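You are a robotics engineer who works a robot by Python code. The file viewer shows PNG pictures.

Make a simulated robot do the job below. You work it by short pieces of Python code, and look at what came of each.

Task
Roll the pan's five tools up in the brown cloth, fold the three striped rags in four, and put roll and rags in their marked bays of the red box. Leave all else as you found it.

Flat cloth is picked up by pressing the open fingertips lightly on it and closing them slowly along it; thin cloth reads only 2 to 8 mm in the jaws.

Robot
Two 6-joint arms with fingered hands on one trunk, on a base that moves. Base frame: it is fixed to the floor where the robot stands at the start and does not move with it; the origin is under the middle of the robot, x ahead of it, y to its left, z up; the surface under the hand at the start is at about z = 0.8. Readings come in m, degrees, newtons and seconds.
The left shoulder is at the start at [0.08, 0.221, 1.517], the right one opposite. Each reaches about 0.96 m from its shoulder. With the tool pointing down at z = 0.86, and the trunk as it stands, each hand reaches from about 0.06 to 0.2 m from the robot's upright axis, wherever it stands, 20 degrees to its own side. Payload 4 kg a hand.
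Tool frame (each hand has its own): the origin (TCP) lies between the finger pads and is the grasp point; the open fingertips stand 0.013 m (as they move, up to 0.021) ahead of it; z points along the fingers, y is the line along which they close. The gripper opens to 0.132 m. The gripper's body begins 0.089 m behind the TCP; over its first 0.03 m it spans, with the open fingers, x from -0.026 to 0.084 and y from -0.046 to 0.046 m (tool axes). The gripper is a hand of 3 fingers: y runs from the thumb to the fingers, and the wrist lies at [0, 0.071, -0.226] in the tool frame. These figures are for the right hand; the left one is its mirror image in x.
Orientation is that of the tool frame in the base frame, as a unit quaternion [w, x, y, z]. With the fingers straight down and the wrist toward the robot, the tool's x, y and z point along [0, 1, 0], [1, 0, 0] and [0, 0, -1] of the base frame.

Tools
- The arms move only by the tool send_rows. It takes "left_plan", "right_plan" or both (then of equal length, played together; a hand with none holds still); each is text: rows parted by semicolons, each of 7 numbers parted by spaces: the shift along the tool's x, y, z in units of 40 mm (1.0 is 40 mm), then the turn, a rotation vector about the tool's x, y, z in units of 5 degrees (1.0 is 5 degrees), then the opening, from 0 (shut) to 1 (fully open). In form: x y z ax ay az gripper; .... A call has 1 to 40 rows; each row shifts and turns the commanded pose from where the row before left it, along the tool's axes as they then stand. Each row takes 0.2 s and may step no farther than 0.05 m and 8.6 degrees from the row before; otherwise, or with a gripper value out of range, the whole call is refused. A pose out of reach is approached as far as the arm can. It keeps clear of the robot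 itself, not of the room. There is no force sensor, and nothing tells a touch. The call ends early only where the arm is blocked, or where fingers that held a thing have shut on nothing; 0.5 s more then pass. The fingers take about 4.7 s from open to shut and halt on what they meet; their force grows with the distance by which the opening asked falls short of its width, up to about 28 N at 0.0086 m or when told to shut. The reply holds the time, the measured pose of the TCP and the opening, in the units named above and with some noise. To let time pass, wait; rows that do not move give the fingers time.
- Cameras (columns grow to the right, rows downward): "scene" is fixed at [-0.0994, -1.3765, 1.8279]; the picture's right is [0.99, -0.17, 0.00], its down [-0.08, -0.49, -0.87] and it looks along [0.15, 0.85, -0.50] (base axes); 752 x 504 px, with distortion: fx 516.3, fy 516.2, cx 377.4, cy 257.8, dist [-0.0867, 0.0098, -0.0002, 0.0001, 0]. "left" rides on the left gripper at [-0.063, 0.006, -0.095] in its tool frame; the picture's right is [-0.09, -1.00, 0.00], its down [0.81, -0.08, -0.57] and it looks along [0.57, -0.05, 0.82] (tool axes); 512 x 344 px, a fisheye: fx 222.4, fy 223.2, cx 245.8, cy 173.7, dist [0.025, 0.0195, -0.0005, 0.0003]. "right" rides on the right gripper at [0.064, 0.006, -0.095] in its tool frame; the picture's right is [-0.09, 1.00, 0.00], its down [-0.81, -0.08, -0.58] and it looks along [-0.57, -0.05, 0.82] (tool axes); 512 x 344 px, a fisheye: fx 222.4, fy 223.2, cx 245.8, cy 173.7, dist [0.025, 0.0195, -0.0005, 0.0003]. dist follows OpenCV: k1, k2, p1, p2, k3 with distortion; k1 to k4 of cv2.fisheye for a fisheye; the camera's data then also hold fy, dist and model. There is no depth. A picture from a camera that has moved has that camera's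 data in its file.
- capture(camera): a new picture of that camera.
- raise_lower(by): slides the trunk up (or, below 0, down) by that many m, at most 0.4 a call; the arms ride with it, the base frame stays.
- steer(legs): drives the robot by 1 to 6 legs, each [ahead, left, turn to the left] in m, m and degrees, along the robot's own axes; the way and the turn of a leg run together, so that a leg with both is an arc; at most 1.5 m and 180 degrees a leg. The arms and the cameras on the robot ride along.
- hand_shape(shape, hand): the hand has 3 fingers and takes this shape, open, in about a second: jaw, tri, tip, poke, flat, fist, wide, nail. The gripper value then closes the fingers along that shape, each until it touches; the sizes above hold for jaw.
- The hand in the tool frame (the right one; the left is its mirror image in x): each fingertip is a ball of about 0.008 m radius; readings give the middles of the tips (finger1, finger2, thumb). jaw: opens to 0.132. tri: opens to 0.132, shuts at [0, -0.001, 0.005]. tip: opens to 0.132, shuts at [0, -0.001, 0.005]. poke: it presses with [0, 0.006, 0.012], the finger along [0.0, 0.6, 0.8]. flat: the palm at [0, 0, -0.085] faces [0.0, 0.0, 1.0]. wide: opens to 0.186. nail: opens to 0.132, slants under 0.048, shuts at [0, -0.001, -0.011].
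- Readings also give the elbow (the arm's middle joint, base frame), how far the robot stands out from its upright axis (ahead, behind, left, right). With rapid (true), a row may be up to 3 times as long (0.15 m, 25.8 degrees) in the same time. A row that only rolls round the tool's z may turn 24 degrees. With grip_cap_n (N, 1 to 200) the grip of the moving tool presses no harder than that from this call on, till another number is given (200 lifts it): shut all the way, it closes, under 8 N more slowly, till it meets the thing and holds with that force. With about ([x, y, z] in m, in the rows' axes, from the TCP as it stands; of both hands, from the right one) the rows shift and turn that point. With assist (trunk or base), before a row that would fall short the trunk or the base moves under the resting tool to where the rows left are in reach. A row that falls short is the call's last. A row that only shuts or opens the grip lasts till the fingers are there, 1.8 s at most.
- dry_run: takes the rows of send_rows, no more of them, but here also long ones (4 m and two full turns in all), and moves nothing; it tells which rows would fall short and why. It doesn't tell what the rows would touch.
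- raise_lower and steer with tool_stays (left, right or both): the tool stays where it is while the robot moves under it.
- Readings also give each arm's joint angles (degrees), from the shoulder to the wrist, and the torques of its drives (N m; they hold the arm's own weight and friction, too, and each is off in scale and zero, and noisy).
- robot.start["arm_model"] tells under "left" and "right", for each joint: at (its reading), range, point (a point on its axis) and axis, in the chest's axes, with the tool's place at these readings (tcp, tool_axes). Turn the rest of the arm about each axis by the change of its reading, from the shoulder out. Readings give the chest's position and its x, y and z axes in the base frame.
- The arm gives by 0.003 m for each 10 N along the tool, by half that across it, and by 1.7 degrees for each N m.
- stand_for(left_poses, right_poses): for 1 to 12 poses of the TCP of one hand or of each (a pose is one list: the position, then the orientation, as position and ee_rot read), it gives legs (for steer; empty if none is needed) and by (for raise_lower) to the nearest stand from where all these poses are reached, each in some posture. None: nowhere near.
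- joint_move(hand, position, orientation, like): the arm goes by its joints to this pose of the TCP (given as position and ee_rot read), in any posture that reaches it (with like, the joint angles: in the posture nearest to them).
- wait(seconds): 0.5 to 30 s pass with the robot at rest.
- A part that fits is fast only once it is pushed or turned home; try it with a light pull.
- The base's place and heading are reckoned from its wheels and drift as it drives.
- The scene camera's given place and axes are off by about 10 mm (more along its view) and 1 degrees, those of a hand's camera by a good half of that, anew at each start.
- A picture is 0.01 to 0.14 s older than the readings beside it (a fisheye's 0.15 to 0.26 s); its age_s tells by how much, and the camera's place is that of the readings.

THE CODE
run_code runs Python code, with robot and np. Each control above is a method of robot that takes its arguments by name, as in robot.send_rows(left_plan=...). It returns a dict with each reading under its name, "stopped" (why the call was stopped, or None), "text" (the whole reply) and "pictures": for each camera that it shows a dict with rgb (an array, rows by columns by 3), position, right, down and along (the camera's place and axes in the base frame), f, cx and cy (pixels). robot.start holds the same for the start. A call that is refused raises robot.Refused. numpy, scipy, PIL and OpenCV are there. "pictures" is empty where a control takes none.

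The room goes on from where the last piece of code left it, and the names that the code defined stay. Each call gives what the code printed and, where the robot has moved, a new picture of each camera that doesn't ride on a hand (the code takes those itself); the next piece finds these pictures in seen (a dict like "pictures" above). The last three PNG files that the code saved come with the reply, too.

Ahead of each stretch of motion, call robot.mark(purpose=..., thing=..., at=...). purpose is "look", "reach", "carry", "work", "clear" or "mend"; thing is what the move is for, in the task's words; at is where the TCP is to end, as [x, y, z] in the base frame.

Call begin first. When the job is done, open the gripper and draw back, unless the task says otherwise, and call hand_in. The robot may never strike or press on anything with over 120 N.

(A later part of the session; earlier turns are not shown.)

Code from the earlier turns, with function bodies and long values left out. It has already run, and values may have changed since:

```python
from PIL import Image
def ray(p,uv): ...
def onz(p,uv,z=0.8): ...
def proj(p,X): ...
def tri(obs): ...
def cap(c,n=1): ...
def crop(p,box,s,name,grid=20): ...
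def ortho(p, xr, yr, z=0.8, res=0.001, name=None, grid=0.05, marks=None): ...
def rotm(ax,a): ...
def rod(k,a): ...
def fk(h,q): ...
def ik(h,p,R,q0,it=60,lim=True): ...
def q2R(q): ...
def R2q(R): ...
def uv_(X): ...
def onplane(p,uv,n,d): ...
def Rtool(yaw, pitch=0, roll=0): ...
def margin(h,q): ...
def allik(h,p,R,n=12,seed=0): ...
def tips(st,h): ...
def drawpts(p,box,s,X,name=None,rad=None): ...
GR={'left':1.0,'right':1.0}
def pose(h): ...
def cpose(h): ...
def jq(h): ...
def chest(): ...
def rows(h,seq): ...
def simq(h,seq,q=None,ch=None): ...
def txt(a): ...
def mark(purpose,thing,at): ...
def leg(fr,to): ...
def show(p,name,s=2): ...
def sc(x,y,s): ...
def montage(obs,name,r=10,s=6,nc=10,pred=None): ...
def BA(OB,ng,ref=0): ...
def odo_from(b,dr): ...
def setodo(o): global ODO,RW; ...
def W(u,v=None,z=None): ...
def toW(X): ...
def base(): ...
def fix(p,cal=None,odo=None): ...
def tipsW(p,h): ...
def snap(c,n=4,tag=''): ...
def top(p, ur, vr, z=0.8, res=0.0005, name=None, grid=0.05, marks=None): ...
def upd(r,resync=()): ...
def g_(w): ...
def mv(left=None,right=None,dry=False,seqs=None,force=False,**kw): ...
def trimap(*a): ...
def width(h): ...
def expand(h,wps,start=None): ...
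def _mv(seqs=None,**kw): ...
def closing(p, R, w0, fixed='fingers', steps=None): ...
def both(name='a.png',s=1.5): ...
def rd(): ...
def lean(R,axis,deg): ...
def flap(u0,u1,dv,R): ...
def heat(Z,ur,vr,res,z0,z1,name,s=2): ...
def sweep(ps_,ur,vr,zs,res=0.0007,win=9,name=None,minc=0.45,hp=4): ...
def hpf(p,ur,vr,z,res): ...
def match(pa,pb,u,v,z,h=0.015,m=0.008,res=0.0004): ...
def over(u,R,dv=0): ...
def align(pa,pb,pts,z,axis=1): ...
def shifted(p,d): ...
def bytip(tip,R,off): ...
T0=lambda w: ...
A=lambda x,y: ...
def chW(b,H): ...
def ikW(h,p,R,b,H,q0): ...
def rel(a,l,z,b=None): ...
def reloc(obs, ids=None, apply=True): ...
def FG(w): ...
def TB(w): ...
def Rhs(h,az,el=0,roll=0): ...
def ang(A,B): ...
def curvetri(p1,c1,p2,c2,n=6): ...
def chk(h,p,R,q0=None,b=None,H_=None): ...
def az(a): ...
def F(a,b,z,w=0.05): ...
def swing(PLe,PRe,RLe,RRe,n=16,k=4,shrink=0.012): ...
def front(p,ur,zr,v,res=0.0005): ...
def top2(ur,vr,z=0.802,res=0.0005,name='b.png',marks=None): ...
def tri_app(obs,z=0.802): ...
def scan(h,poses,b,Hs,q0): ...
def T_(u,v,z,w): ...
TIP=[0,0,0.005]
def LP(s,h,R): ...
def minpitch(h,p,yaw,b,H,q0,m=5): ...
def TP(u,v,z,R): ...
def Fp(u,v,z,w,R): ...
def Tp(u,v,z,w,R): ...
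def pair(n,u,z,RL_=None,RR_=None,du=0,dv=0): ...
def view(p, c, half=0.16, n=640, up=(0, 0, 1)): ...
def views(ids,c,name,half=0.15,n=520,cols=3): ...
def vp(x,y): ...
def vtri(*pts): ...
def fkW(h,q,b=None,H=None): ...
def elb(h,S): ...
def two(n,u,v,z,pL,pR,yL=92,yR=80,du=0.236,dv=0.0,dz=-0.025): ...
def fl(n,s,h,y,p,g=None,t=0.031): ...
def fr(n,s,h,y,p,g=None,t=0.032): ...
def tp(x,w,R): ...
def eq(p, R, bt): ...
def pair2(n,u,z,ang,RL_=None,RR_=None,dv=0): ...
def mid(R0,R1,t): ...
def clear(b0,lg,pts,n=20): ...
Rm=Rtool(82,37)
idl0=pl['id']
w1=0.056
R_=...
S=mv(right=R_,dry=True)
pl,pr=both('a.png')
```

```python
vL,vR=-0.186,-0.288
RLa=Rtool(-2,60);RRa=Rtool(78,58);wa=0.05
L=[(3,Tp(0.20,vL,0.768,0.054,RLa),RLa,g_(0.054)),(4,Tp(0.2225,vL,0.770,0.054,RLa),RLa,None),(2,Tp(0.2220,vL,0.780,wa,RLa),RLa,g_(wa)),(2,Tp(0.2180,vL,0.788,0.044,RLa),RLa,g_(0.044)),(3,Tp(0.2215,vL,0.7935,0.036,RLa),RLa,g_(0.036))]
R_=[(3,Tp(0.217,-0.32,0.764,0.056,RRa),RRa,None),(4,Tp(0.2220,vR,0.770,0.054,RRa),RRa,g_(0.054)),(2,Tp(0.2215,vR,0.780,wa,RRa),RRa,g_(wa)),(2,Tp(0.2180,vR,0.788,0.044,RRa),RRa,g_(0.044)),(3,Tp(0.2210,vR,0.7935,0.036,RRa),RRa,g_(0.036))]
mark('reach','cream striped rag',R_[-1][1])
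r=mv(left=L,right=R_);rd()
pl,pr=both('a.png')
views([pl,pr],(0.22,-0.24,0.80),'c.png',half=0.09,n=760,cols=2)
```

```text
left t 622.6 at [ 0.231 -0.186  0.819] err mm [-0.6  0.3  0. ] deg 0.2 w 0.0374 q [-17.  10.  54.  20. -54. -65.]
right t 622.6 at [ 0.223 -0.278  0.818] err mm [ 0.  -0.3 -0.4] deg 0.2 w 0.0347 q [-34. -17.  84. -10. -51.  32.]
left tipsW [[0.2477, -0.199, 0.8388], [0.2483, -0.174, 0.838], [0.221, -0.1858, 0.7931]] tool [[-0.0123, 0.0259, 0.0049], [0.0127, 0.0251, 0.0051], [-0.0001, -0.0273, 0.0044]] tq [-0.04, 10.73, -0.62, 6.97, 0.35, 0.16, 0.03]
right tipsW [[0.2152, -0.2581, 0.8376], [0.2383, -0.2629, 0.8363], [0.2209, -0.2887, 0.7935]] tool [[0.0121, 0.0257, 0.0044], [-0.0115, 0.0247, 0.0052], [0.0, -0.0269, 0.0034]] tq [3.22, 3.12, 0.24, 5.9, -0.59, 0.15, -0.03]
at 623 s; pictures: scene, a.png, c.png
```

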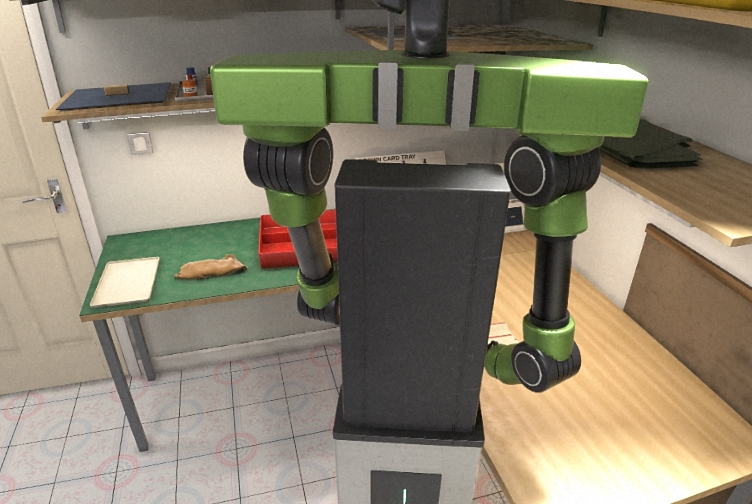

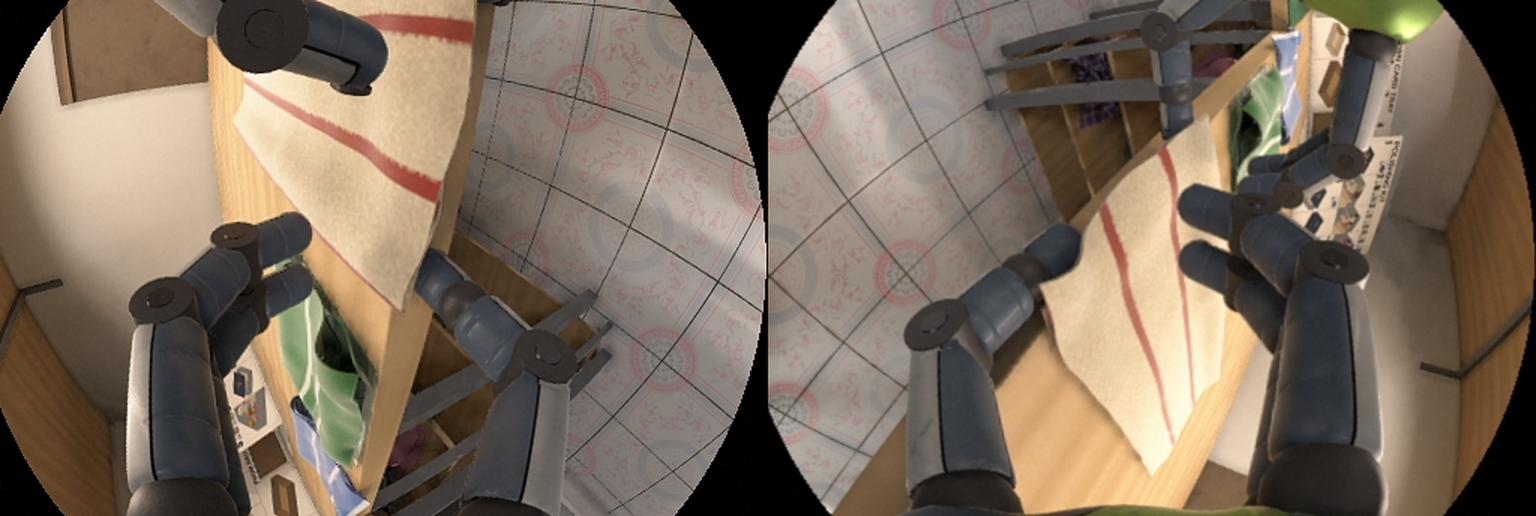

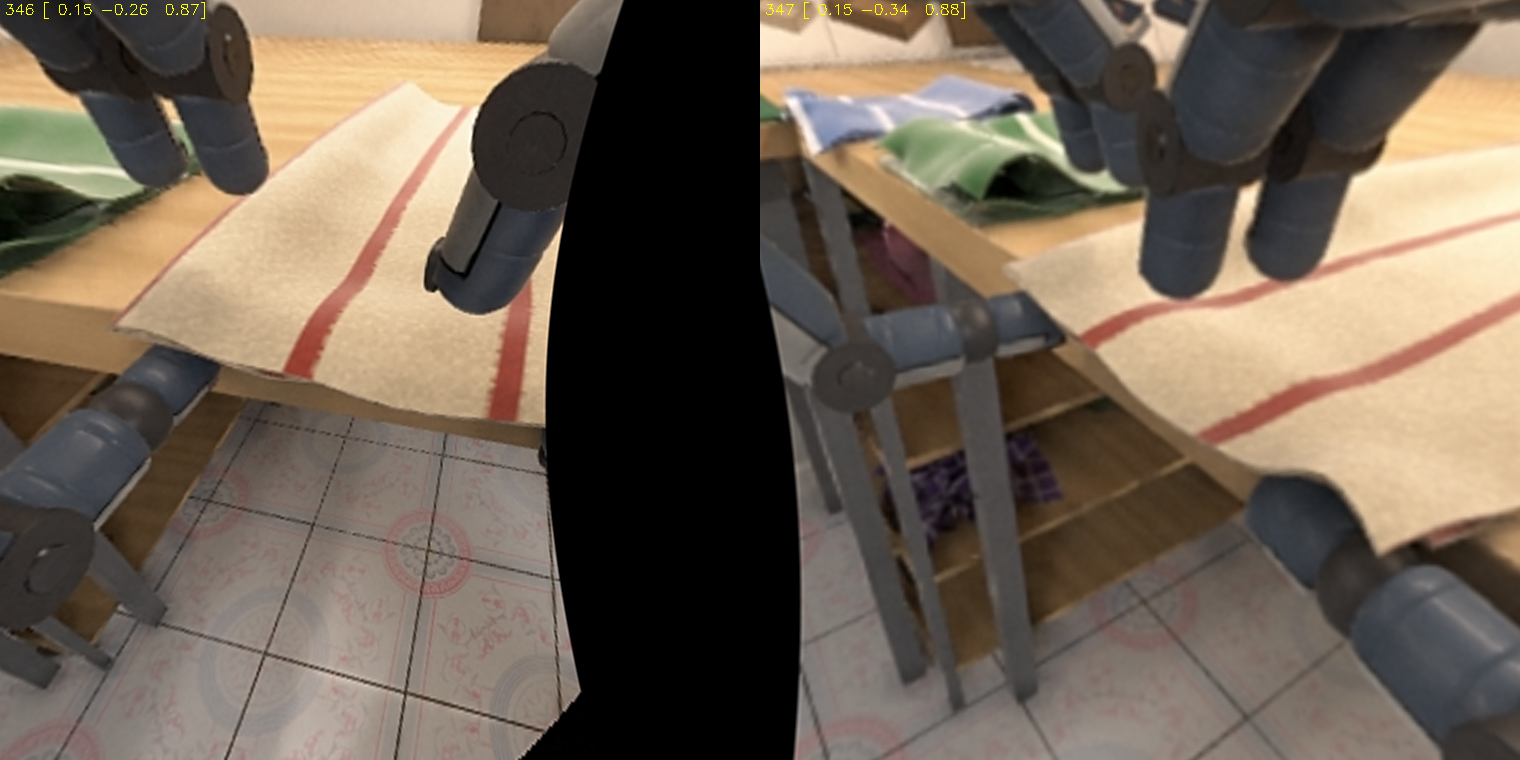

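```python
import inspect
print(base(), chest())
for h in ('left','right'):
    print(h, pose(h)[0], width(h), GR[h])
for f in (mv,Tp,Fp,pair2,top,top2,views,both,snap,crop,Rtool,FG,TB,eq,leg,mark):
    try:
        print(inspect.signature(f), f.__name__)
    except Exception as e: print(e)
pl,pr=both('a')
```

```text
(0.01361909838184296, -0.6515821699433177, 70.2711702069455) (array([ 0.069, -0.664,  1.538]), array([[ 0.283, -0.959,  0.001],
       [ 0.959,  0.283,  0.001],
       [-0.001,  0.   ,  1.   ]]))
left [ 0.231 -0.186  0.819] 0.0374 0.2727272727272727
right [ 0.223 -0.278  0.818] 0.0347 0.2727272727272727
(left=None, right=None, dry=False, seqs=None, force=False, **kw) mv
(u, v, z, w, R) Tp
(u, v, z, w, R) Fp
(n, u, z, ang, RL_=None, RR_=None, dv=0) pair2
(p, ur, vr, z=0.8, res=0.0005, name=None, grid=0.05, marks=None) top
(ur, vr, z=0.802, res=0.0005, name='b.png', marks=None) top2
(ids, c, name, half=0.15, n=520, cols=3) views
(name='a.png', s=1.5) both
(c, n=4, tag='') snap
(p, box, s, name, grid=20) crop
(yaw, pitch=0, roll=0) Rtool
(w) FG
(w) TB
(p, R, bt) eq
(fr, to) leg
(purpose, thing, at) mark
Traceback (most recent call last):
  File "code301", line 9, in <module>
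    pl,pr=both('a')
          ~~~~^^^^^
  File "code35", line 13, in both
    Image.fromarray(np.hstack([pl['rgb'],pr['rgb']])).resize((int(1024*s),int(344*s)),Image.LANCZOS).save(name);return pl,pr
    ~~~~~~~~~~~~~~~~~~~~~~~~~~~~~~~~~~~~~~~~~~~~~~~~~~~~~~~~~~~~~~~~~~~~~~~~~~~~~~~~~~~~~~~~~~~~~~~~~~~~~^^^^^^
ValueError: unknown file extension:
at 623 s; pictures: none, as the robot has not moved
```

```python
pl,pr=both('a.png')
ps=snap('scene')
Image.fromarray(ps['rgb']).resize((1504,1008),Image.LANCZOS).save('c.png')
top2((0.15,0.55),(-0.38,-0.10),0.802)
for h in ('left','right'):
    print(h, rd() if h=='left' else '')
print(FG(0.036),TB(0.036),FG(0.017),TB(0.017),FG(0),TB(0))
```

```text
left tipsW [[0.2477, -0.199, 0.8388], [0.2483, -0.174, 0.838], [0.221, -0.1858, 0.7931]] tool [[-0.0123, 0.0259, 0.0049], [0.0127, 0.0251, 0.0051], [-0.0001, -0.0273, 0.0044]] tq [-0.04, 10.73, -0.62, 6.97, 0.35, 0.16, 0.03]
right tipsW [[0.2152, -0.2581, 0.8376], [0.2383, -0.2629, 0.8363], [0.2209, -0.2887, 0.7935]] tool [[0.0121, 0.0257, 0.0044], [-0.0115, 0.0247, 0.0052], [0.0, -0.0269, 0.0034]] tq [3.22, 3.12, 0.24, 5.9, -0.59, 0.15, -0.03]
left None
right 
[0, 0.026, 0.005] [0, -0.026999999999999996, 0.004] [0, 0.0165, 0.005] [0, -0.0175, 0.004] [0, 0.008, 0.005] [0, -0.009, 0.004]
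at 623 s; pictures: a.png, c.png, b.png
```

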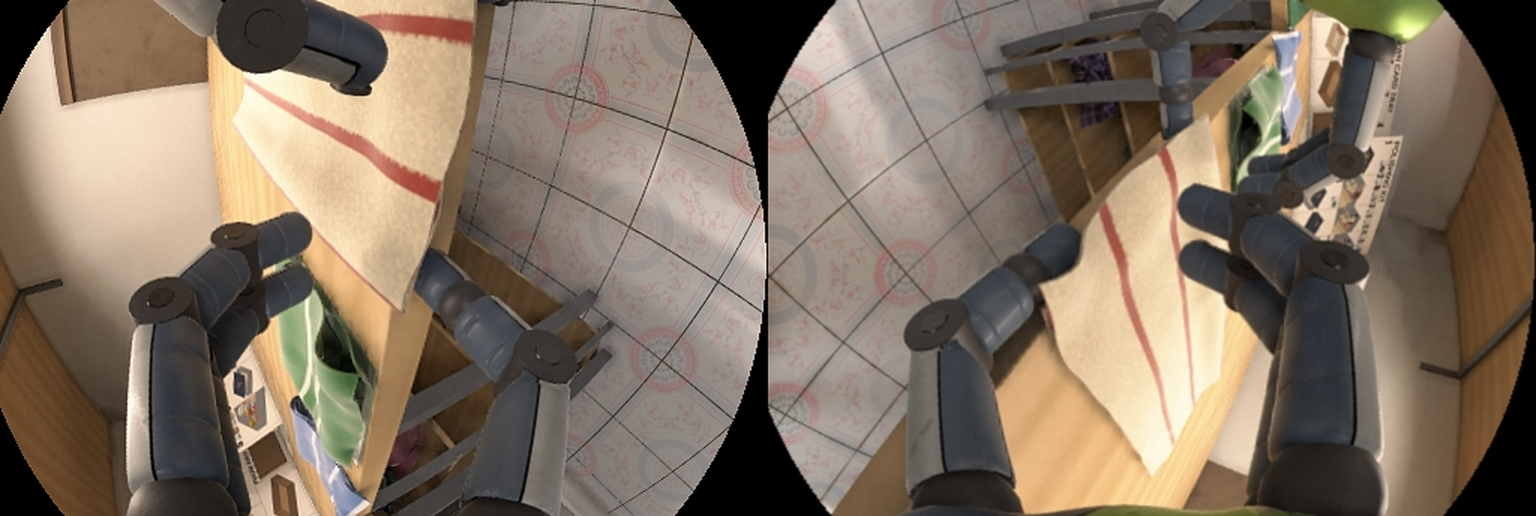

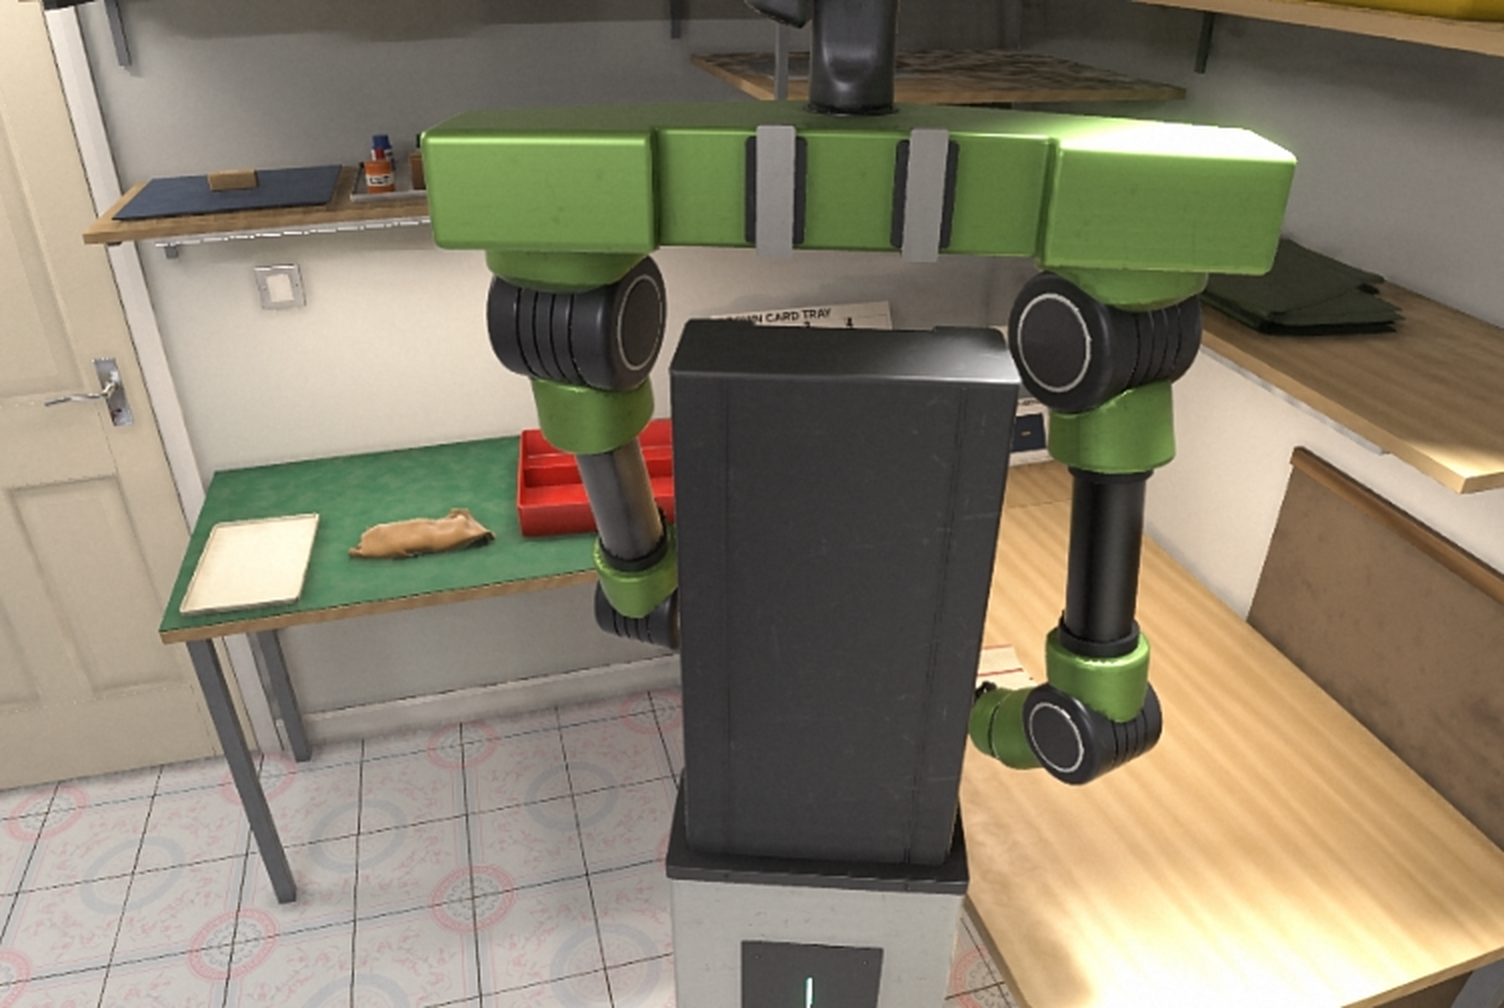

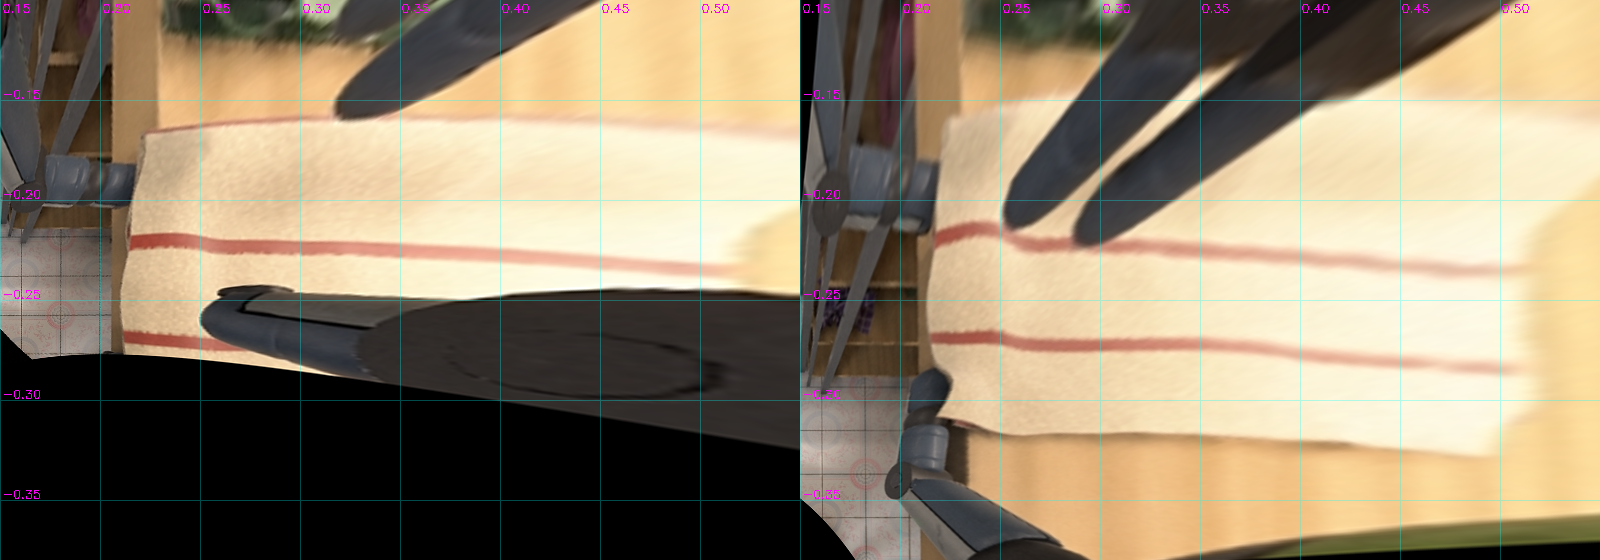

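```python
crop(pl,(200,110,380,260),6,'a.png',20)
crop(pr,(130,60,330,250),5,'b.png',20)
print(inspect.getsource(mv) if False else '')
```

```text
at 623 s; pictures: a.png, b.png
```

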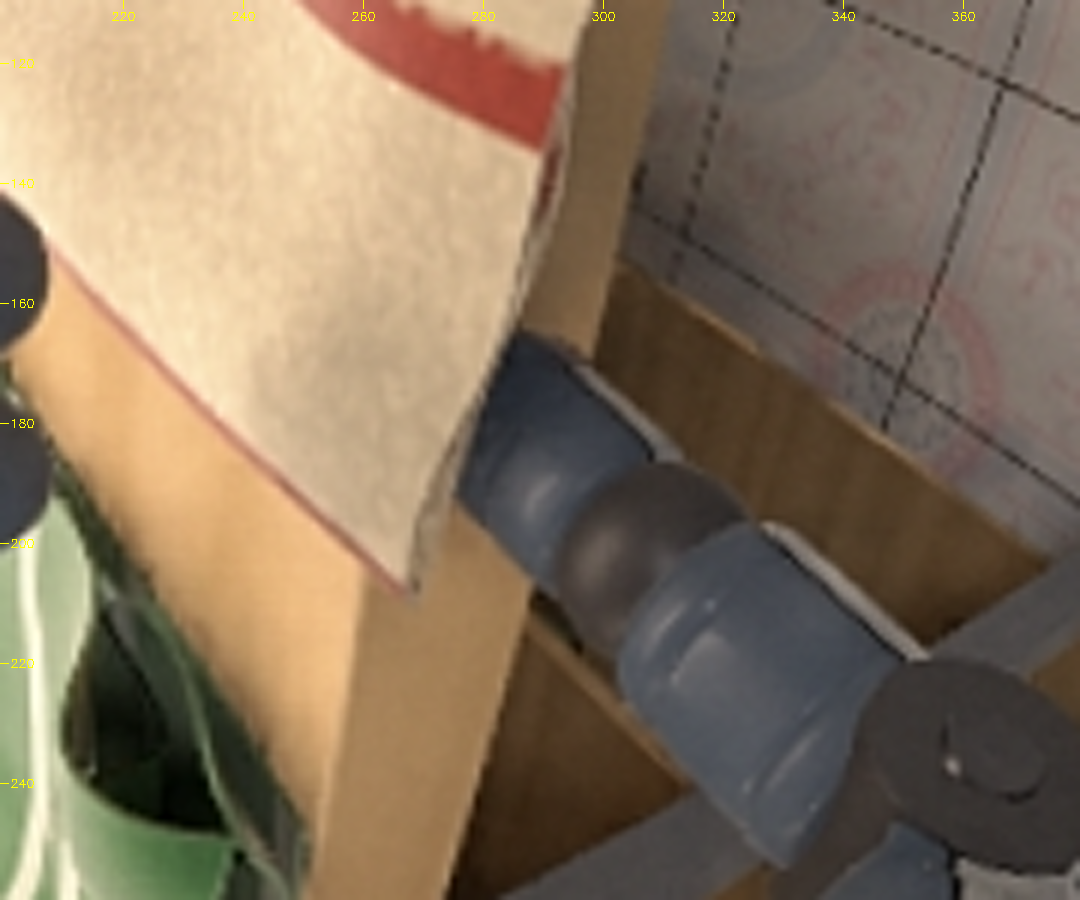

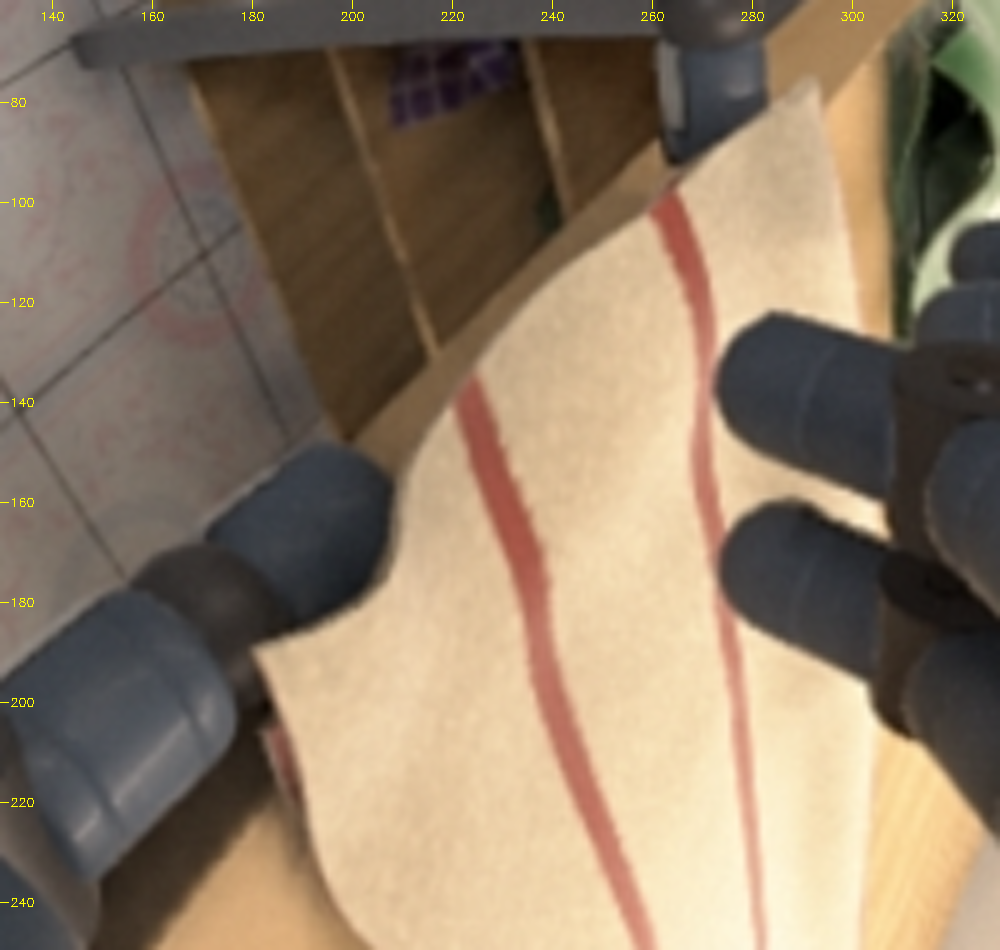

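```python
RR=Rtool(78,58)
L=[(5,Fp(0.254,-0.187,0.8125,0.021,Rtool(-2,33)),Rtool(-2,33),g_(0.021)),
   (2,Fp(0.254,-0.187,0.8070,0.021,Rtool(-2,30)),Rtool(-2,30),g_(0.021)),
   (5,Fp(0.238,-0.187,0.8070,0.015,Rtool(-2,43)),Rtool(-2,43),g_(0.015))]
Rr=[(5,Tp(0.221,-0.289,0.785,0.036,RR),RR,g_(0.036)),(7,None,None,None)]
mv(left=L,right=Rr,dry=True)
for n,p,R,g in L: print(p+R@np.array(TB(g*0.132)))
```

```text
left n 12 step 0.003 rot 5.4 ikerr 0.0000@4 margin [ 79.  78.  43. 150.  41. 112.] dq 6 qend [-23.  15.  52.   3. -64. -51.]
right n 12 step 0.002 rot 0.0 ikerr 0.0000@0 margin [ 73.  50.  64. 154.  64. 140.] dq 1 qend [-34. -16.  81. -10. -50.  32.]
[ 0.222 -0.186  0.793]
[ 0.221 -0.186  0.789]
[ 0.214 -0.186  0.786]
at 623 s; pictures: scene
```

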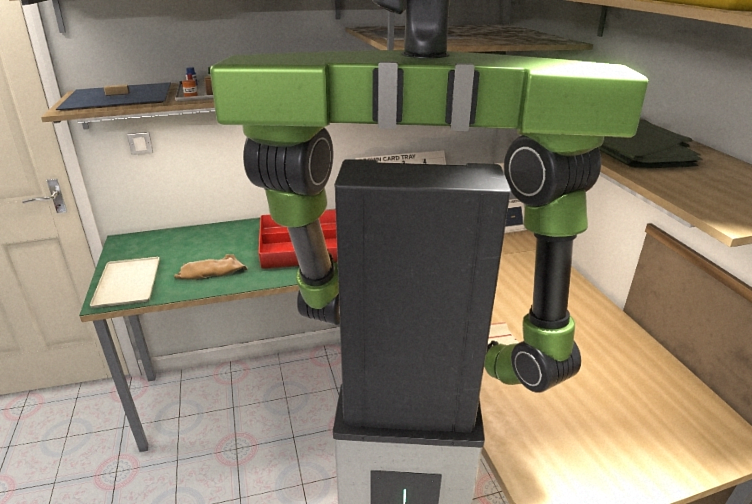

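```python
mark('work','cream striped rag',L[-1][1])
r=mv(left=L,right=Rr)
rd()
pl,pr=both('a.png')
top2((0.15,0.55),(-0.38,-0.10),0.802)
```

```text
left t 625.7 at [ 0.224 -0.185  0.802] err mm [0.9 1.1 2.3] deg 0.3 w 0.0129 q [-23.  14.  53.   2. -65. -50.]
right t 625.7 at [ 0.223 -0.278  0.81 ] err mm [-0.1  0.  -0.4] deg 0.2 w 0.0351 q [-34. -16.  81. -10. -50.  32.]
left tipsW [[0.2371, -0.1981, 0.8078], [0.2363, -0.1734, 0.809], [0.2184, -0.1854, 0.7938]] tool [[-0.0122, 0.0134, 0.0051], [0.0124, 0.013, 0.0032], [-0.0002, -0.0101, 0.0023]] tq [0.64, 9.28, -0.73, 4.8, -0.28, -0.29, -0.06]
right tipsW [[0.2151, -0.2588, 0.8291], [0.2382, -0.2636, 0.8278], [0.2207, -0.2894, 0.785]] tool [[0.0121, 0.0257, 0.0044], [-0.0115, 0.0247, 0.0052], [0.0, -0.0269, 0.0034]] tq [2.69, 4.86, 0.8, 5.73, -0.49, 0.09, -0.02]
at 626 s; pictures: scene, a.png, b.png
```

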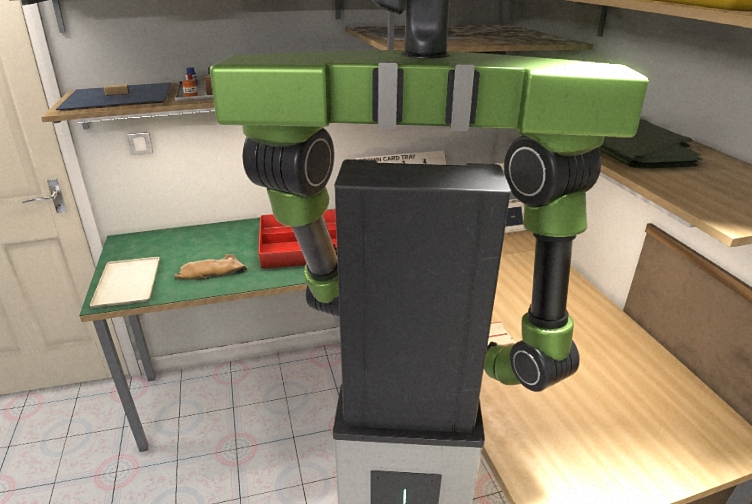

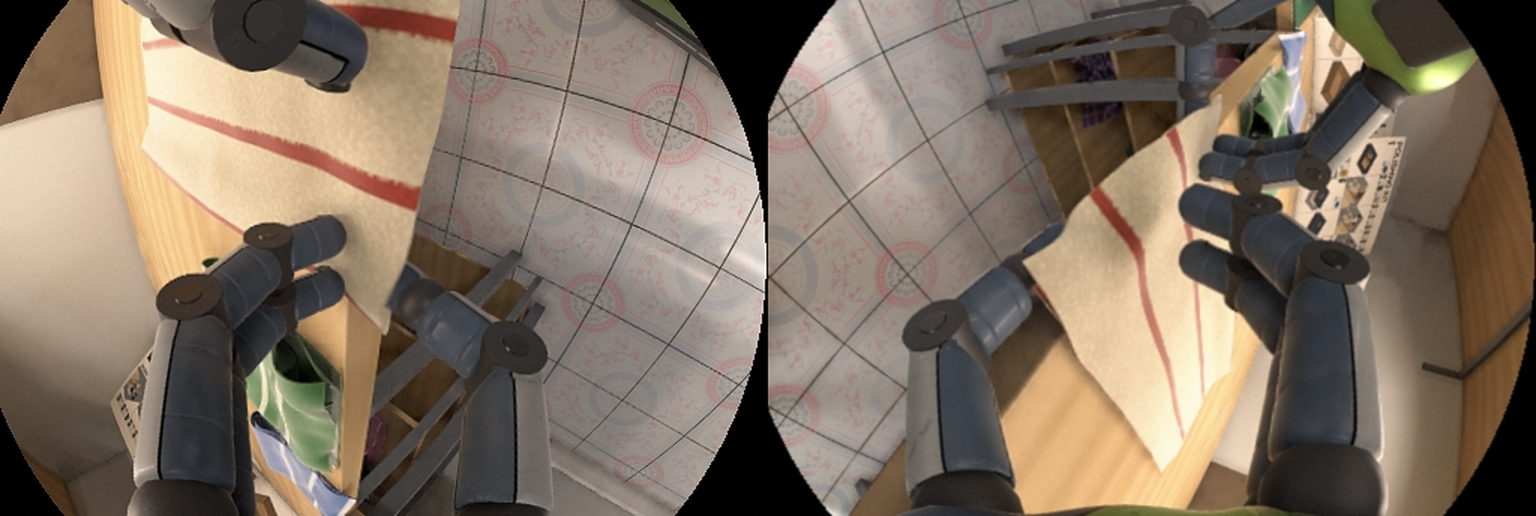

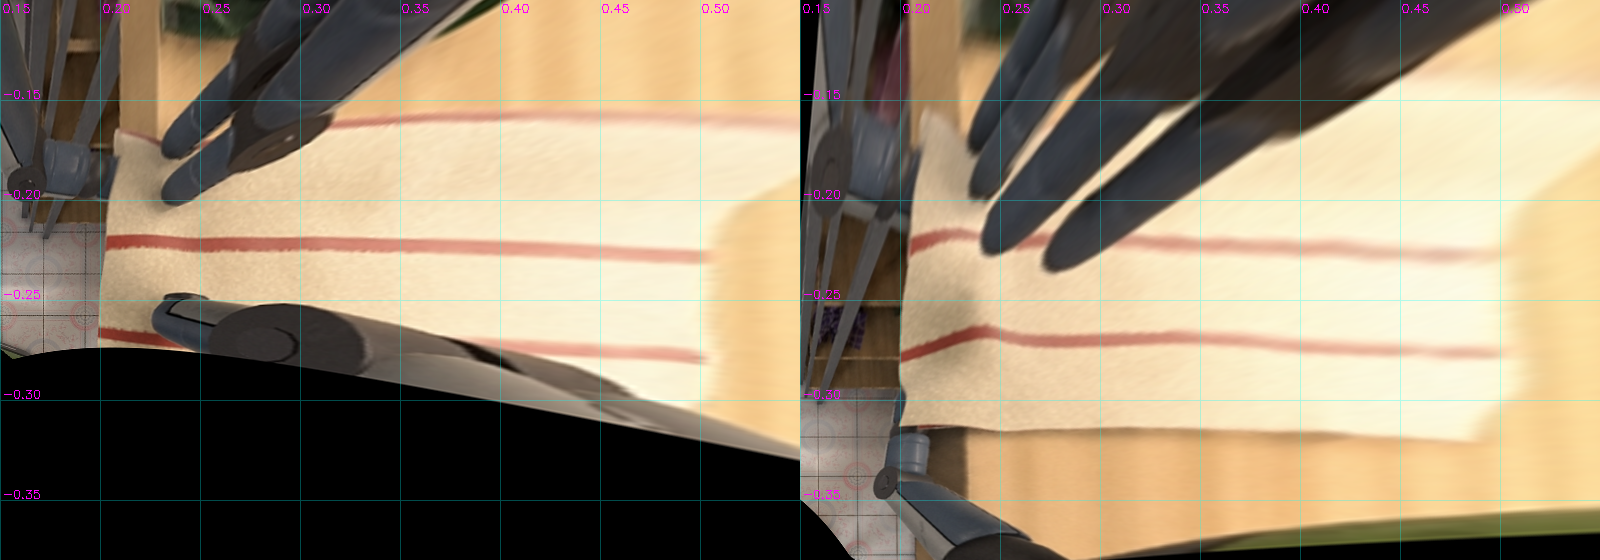

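```python
RLa=Rtool(-3,57)
L=[(3,Tp(0.2185,-0.186,0.800,0.015,Rtool(-2,52)),Rtool(-2,52),g_(0.015)),
   (3,Tp(0.219,-0.186,0.803,0.014,RLa),RLa,g_(0.014)),
   (4,Tp(0.2195,-0.186,0.805,0.0,RLa),RLa,0.0),(2,None,None,None)]
Rr=[(3,Tp(0.2205,-0.289,0.801,0.03,RR),RR,g_(0.03)),
    (3,Tp(0.2205,-0.289,0.804,0.016,RR),RR,g_(0.016)),
    (4,Tp(0.2205,-0.289,0.805,0.0,RR),RR,0.0),(2,None,None,None)]
mark('reach','cream striped rag',L[2][1])
r=mv(left=L,right=Rr,grip_cap_n=24)
rd()
pl,pr=both('a.png')
top2((0.15,0.55),(-0.38,-0.10),0.802)
```

```text
left t 628.8 at [ 0.221 -0.187  0.815] err mm [-0.3 -0.4  0.3] deg 0.3 w 0.0 q [-17.  10.  55.  17. -57. -64.]
right t 628.8 at [ 0.221 -0.287  0.815] err mm [0.3 0.7 0. ] deg 0.2 w 0.0 q [-36. -18.  84. -11. -50.  34.]
left tipsW [[0.2281, -0.1988, 0.8157], [0.2297, -0.175, 0.815], [0.2221, -0.186, 0.8067]] tool [[-0.0119, 0.0049, 0.0063], [0.012, 0.0046, 0.007], [0.0006, -0.0062, 0.0057]] tq [0.68, 11.64, -0.38, 7.01, 0.29, 0.31, 0.12]
right tipsW [[0.2112, -0.2769, 0.816], [0.2347, -0.2799, 0.8181], [0.2214, -0.2866, 0.806]] tool [[0.0118, 0.0051, 0.006], [-0.0118, 0.008, 0.0066], [-0.0003, -0.0072, 0.005]] tq [2.77, 2.27, 0.38, 5.27, -0.38, -0.18, -0.02]
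at 629 s; pictures: scene, a.png, b.png
```

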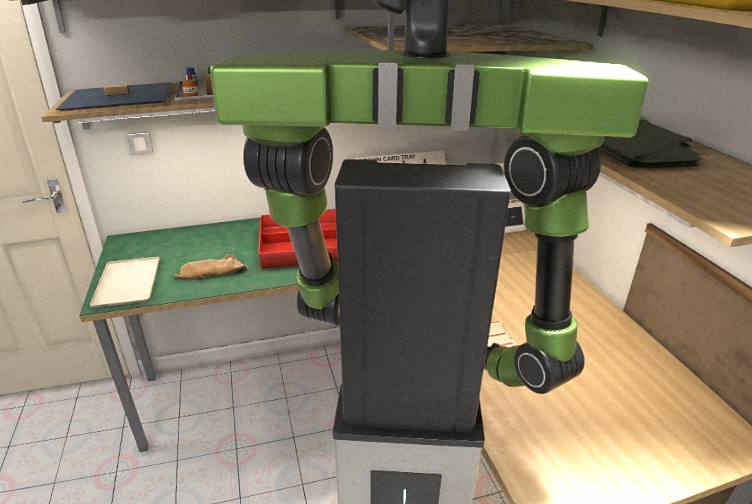

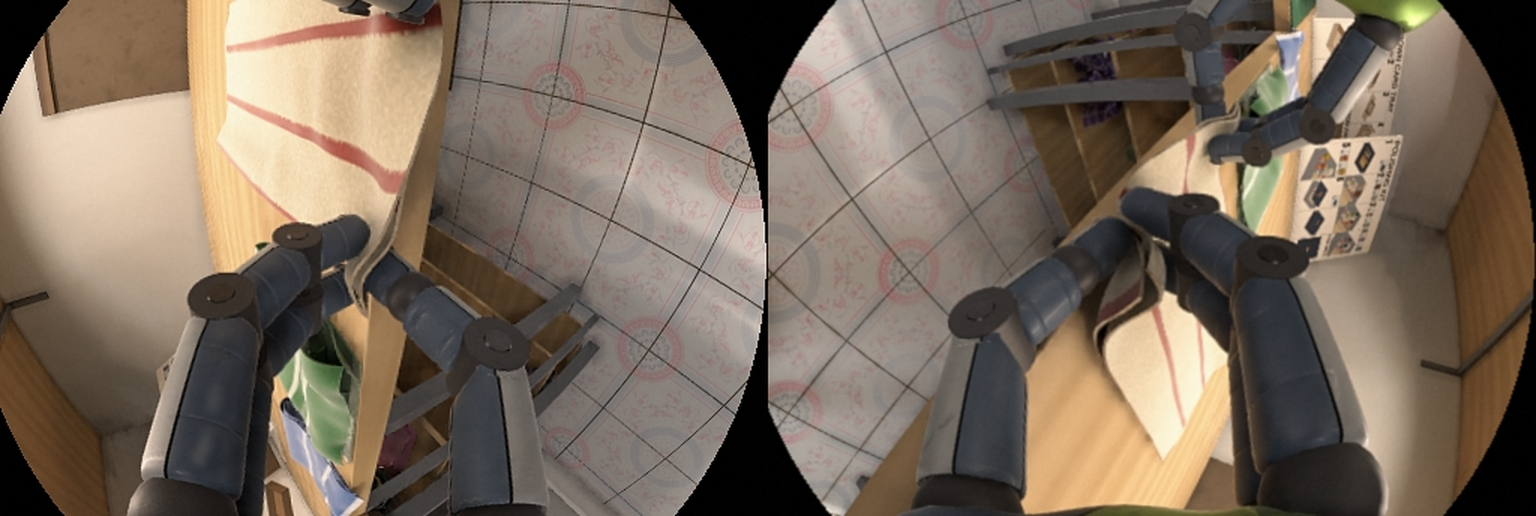

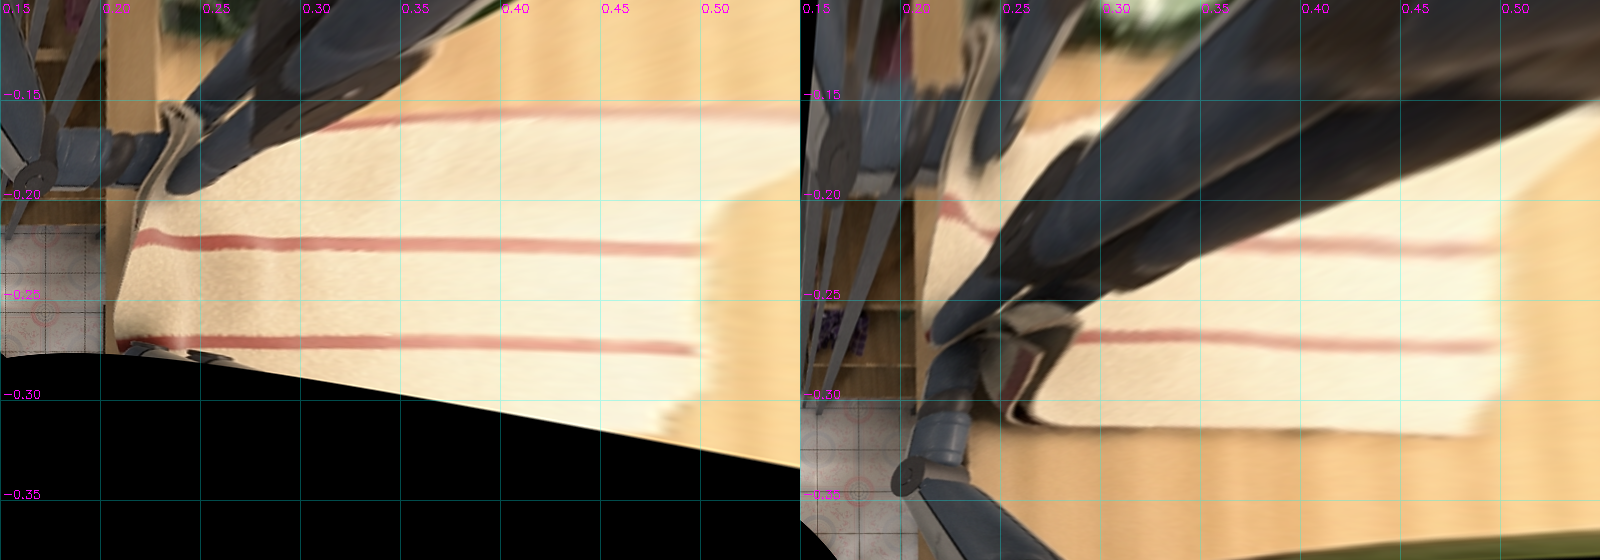

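```python
DD=0.0
print(vL,vR,DD,TIP)
def P2(seq):
    L=[];Rr=[]
    for s in seq:
        a,b=pair2(*s); L.append(a);Rr.append(b)
    return L,Rr
L,Rr=P2([(5,0.235,0.905,-45),(5,0.245,1.02,-75),(4,0.197,1.07,-85),(3,0.18,1.06,-90)])
for a,b in zip(L,Rr): print(a[0],a[1]+a[2]@TIP,b[1]+b[2]@TIP,a[3],b[3])
mv(left=L,right=Rr,dry=True)
```

```text
-0.186 -0.288 0.0 [0, 0, 0.005]
5 [ 0.235 -0.186  0.905] [ 0.235 -0.288  0.905] None None
5 [ 0.245 -0.186  1.02 ] [ 0.245 -0.288  1.02 ] None None
4 [ 0.197 -0.186  1.07 ] [ 0.197 -0.288  1.07 ] None None
3 [ 0.18  -0.186  1.06 ] [ 0.18  -0.288  1.06 ] None None
left n 17 step 0.025 rot 1.2 ikerr 0.0001@14 margin [ 91.  65.  39. 143.  17. 106.] dq 5 qend [ -8.  -1. 108.  21. -97. -61.]
right n 17 step 0.025 rot 0.4 ikerr 0.0001@15 margin [ 62.  40.  15. 154.  18. 137.] dq 5 qend [-45. -21. 130. -10. -96.  35.]
at 629 s; pictures: scene
```

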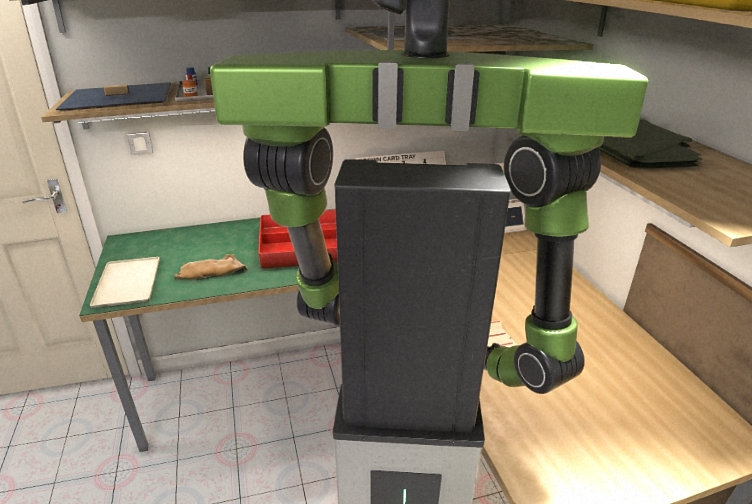

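```python
mark('work','cream striped rag',L[-1][1])
r=mv(left=L,right=Rr)
pl,pr=both('a.png')
```

```text
left t 632.7 at [ 0.176 -0.187  1.063] err mm [ 0.2 -1.4  0.8] deg 0.2 w 0.0 q [ -9.  -1. 109.  21. -97. -61.]
right t 632.7 at [ 0.18  -0.291  1.063] err mm [0.7 1.1 0.2] deg 0.2 w 0.0 q [-45. -22. 130. -10. -96.  35.]
at 633 s; pictures: scene, a.png
```

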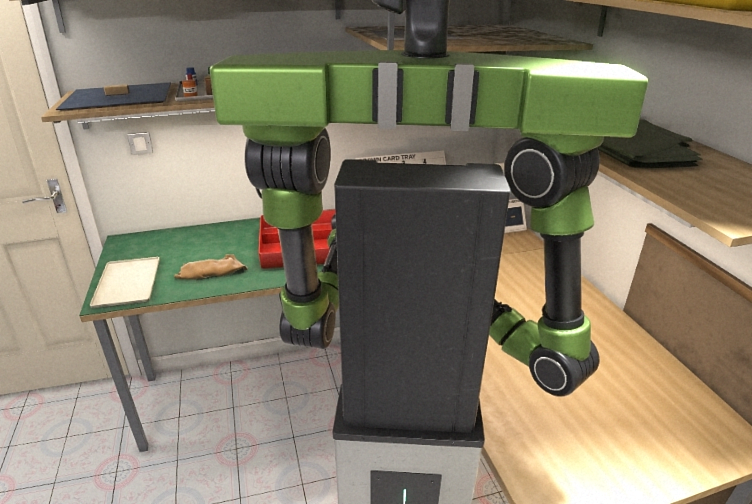

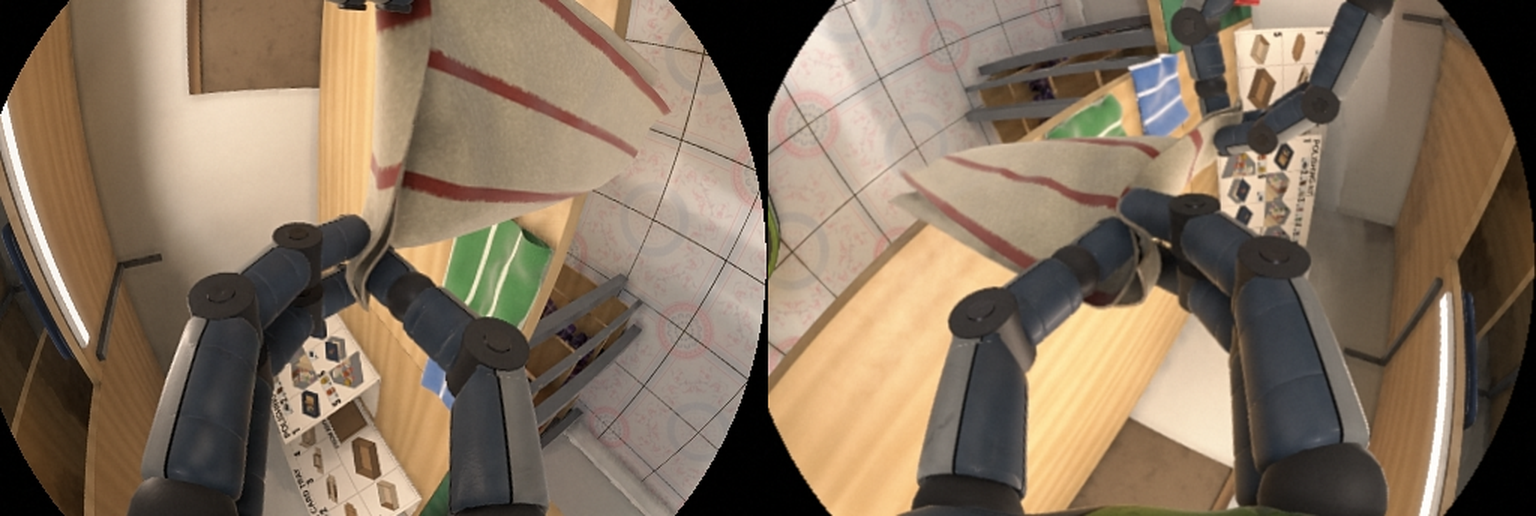

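```python
crop(pl,(330,0,490,160),6,'a.png',20)
crop(pr,(60,70,220,200),6,'b.png',20)
```

```text
at 633 s; pictures: a.png, b.png
```

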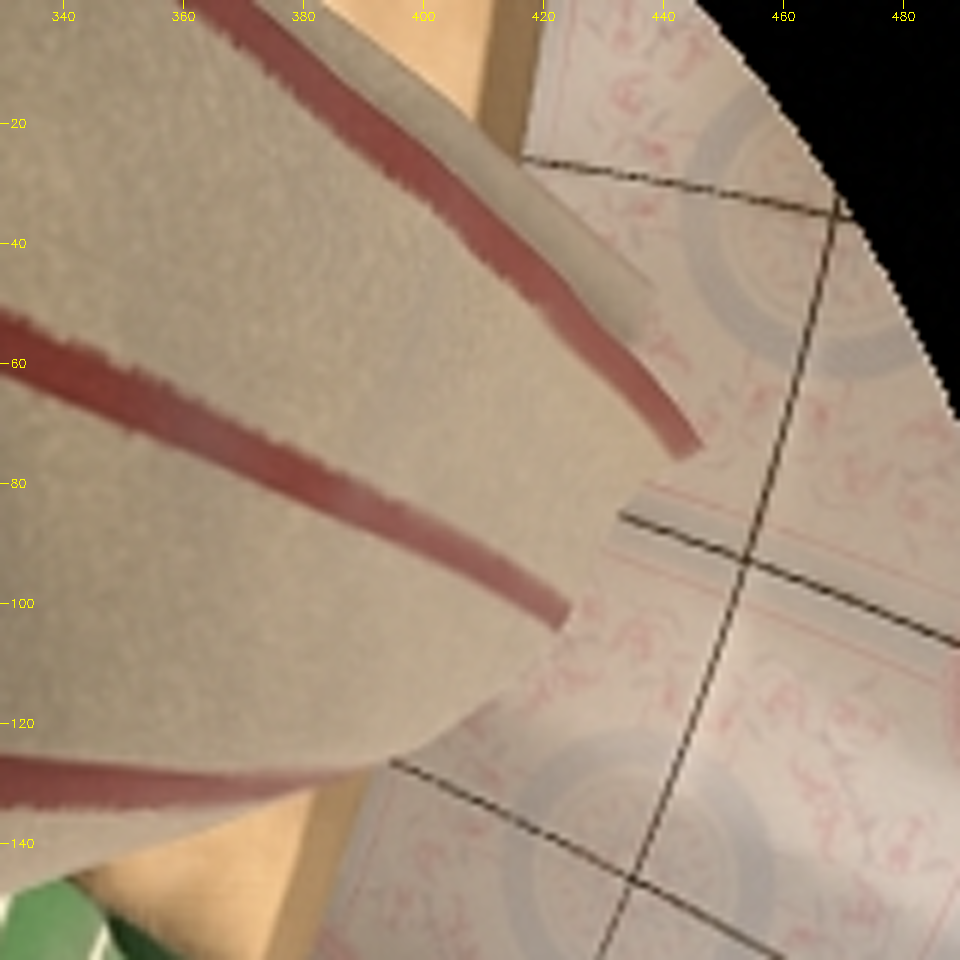

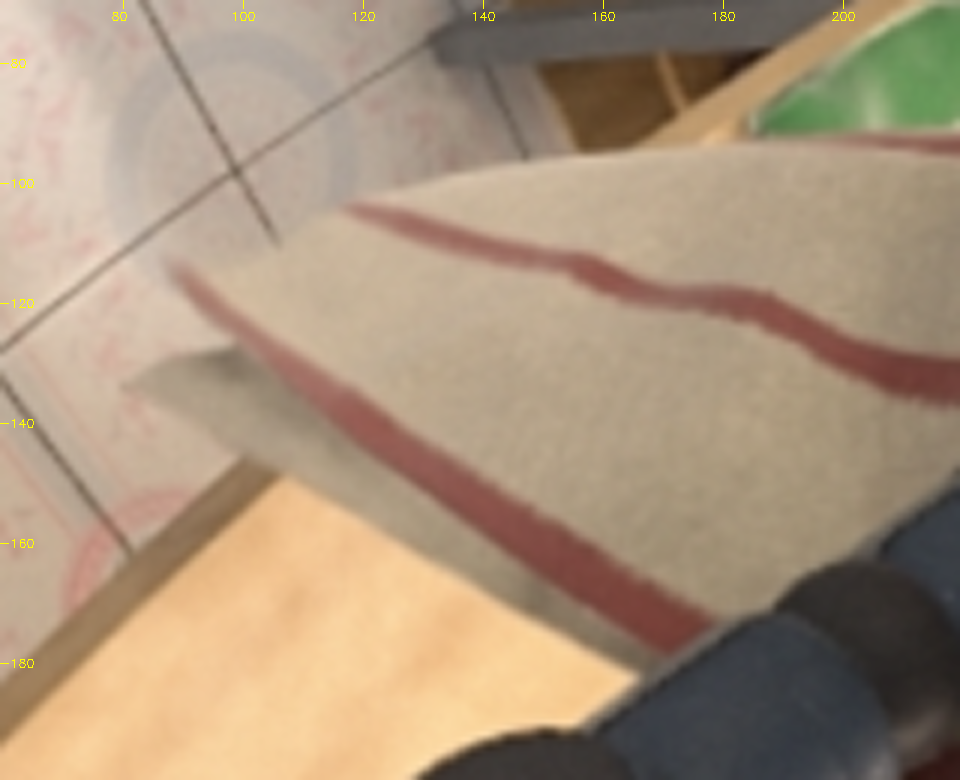

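```python
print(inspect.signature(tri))
try:
    print(tri([(pl,(446,74)),(pr,(87,113))]))
    print(tri([(pl,(438,48)),(pr,(80,134))]))
    print(tri([(pl,(424,102)),(pr,(116,104))]))
except Exception as e:
    print(e)
    print(tri(pl,(446,74),pr,(87,113)))
```

```text
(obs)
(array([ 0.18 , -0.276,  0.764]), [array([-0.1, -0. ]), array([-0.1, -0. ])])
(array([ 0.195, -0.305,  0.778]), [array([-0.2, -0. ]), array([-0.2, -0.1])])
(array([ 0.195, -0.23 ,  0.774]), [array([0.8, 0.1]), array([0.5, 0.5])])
at 633 s; pictures: none, as the robot has not moved
```

```python
L,Rr=P2([(3,0.185,1.00,-90),(5,0.25,0.945,-100),(4,0.31,0.93,-120),(3,0.342,0.932,-130)])
mv(left=L,right=Rr,dry=True)
mark('work','cream striped rag',L[-1][1])
r=mv(left=L,right=Rr)
pl,pr=both('a.png')
top2((0.12,0.52),(-0.38,-0.10),0.802)
```

```text
left n 15 step 0.023 rot 0.0 ikerr 0.0000@1 margin [ 81.  65.  42. 143.  21. 108.] dq 4 qend [-26.  15.  66.  19. -67. -53.]
right n 15 step 0.023 rot 0.0 ikerr 0.0000@6 margin [ 62.  41.  20. 154.  22. 136.] dq 4 qend [ -3. -24. 110.   1. -70.  -4.]
left t 637.1 at [ 0.337 -0.187  0.934] err mm [-0.4 -1.5 -0.4] deg 0.2 w 0.0 q [-26.  15.  67.  18. -67. -53.]
right t 637.1 at [ 0.341 -0.291  0.935] err mm [0.2 1.  0. ] deg 0.1 w 0.0 q [ -3. -24. 110.   1. -70.  -4.]
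at 637 s; pictures: scene, a.png, b.png
```

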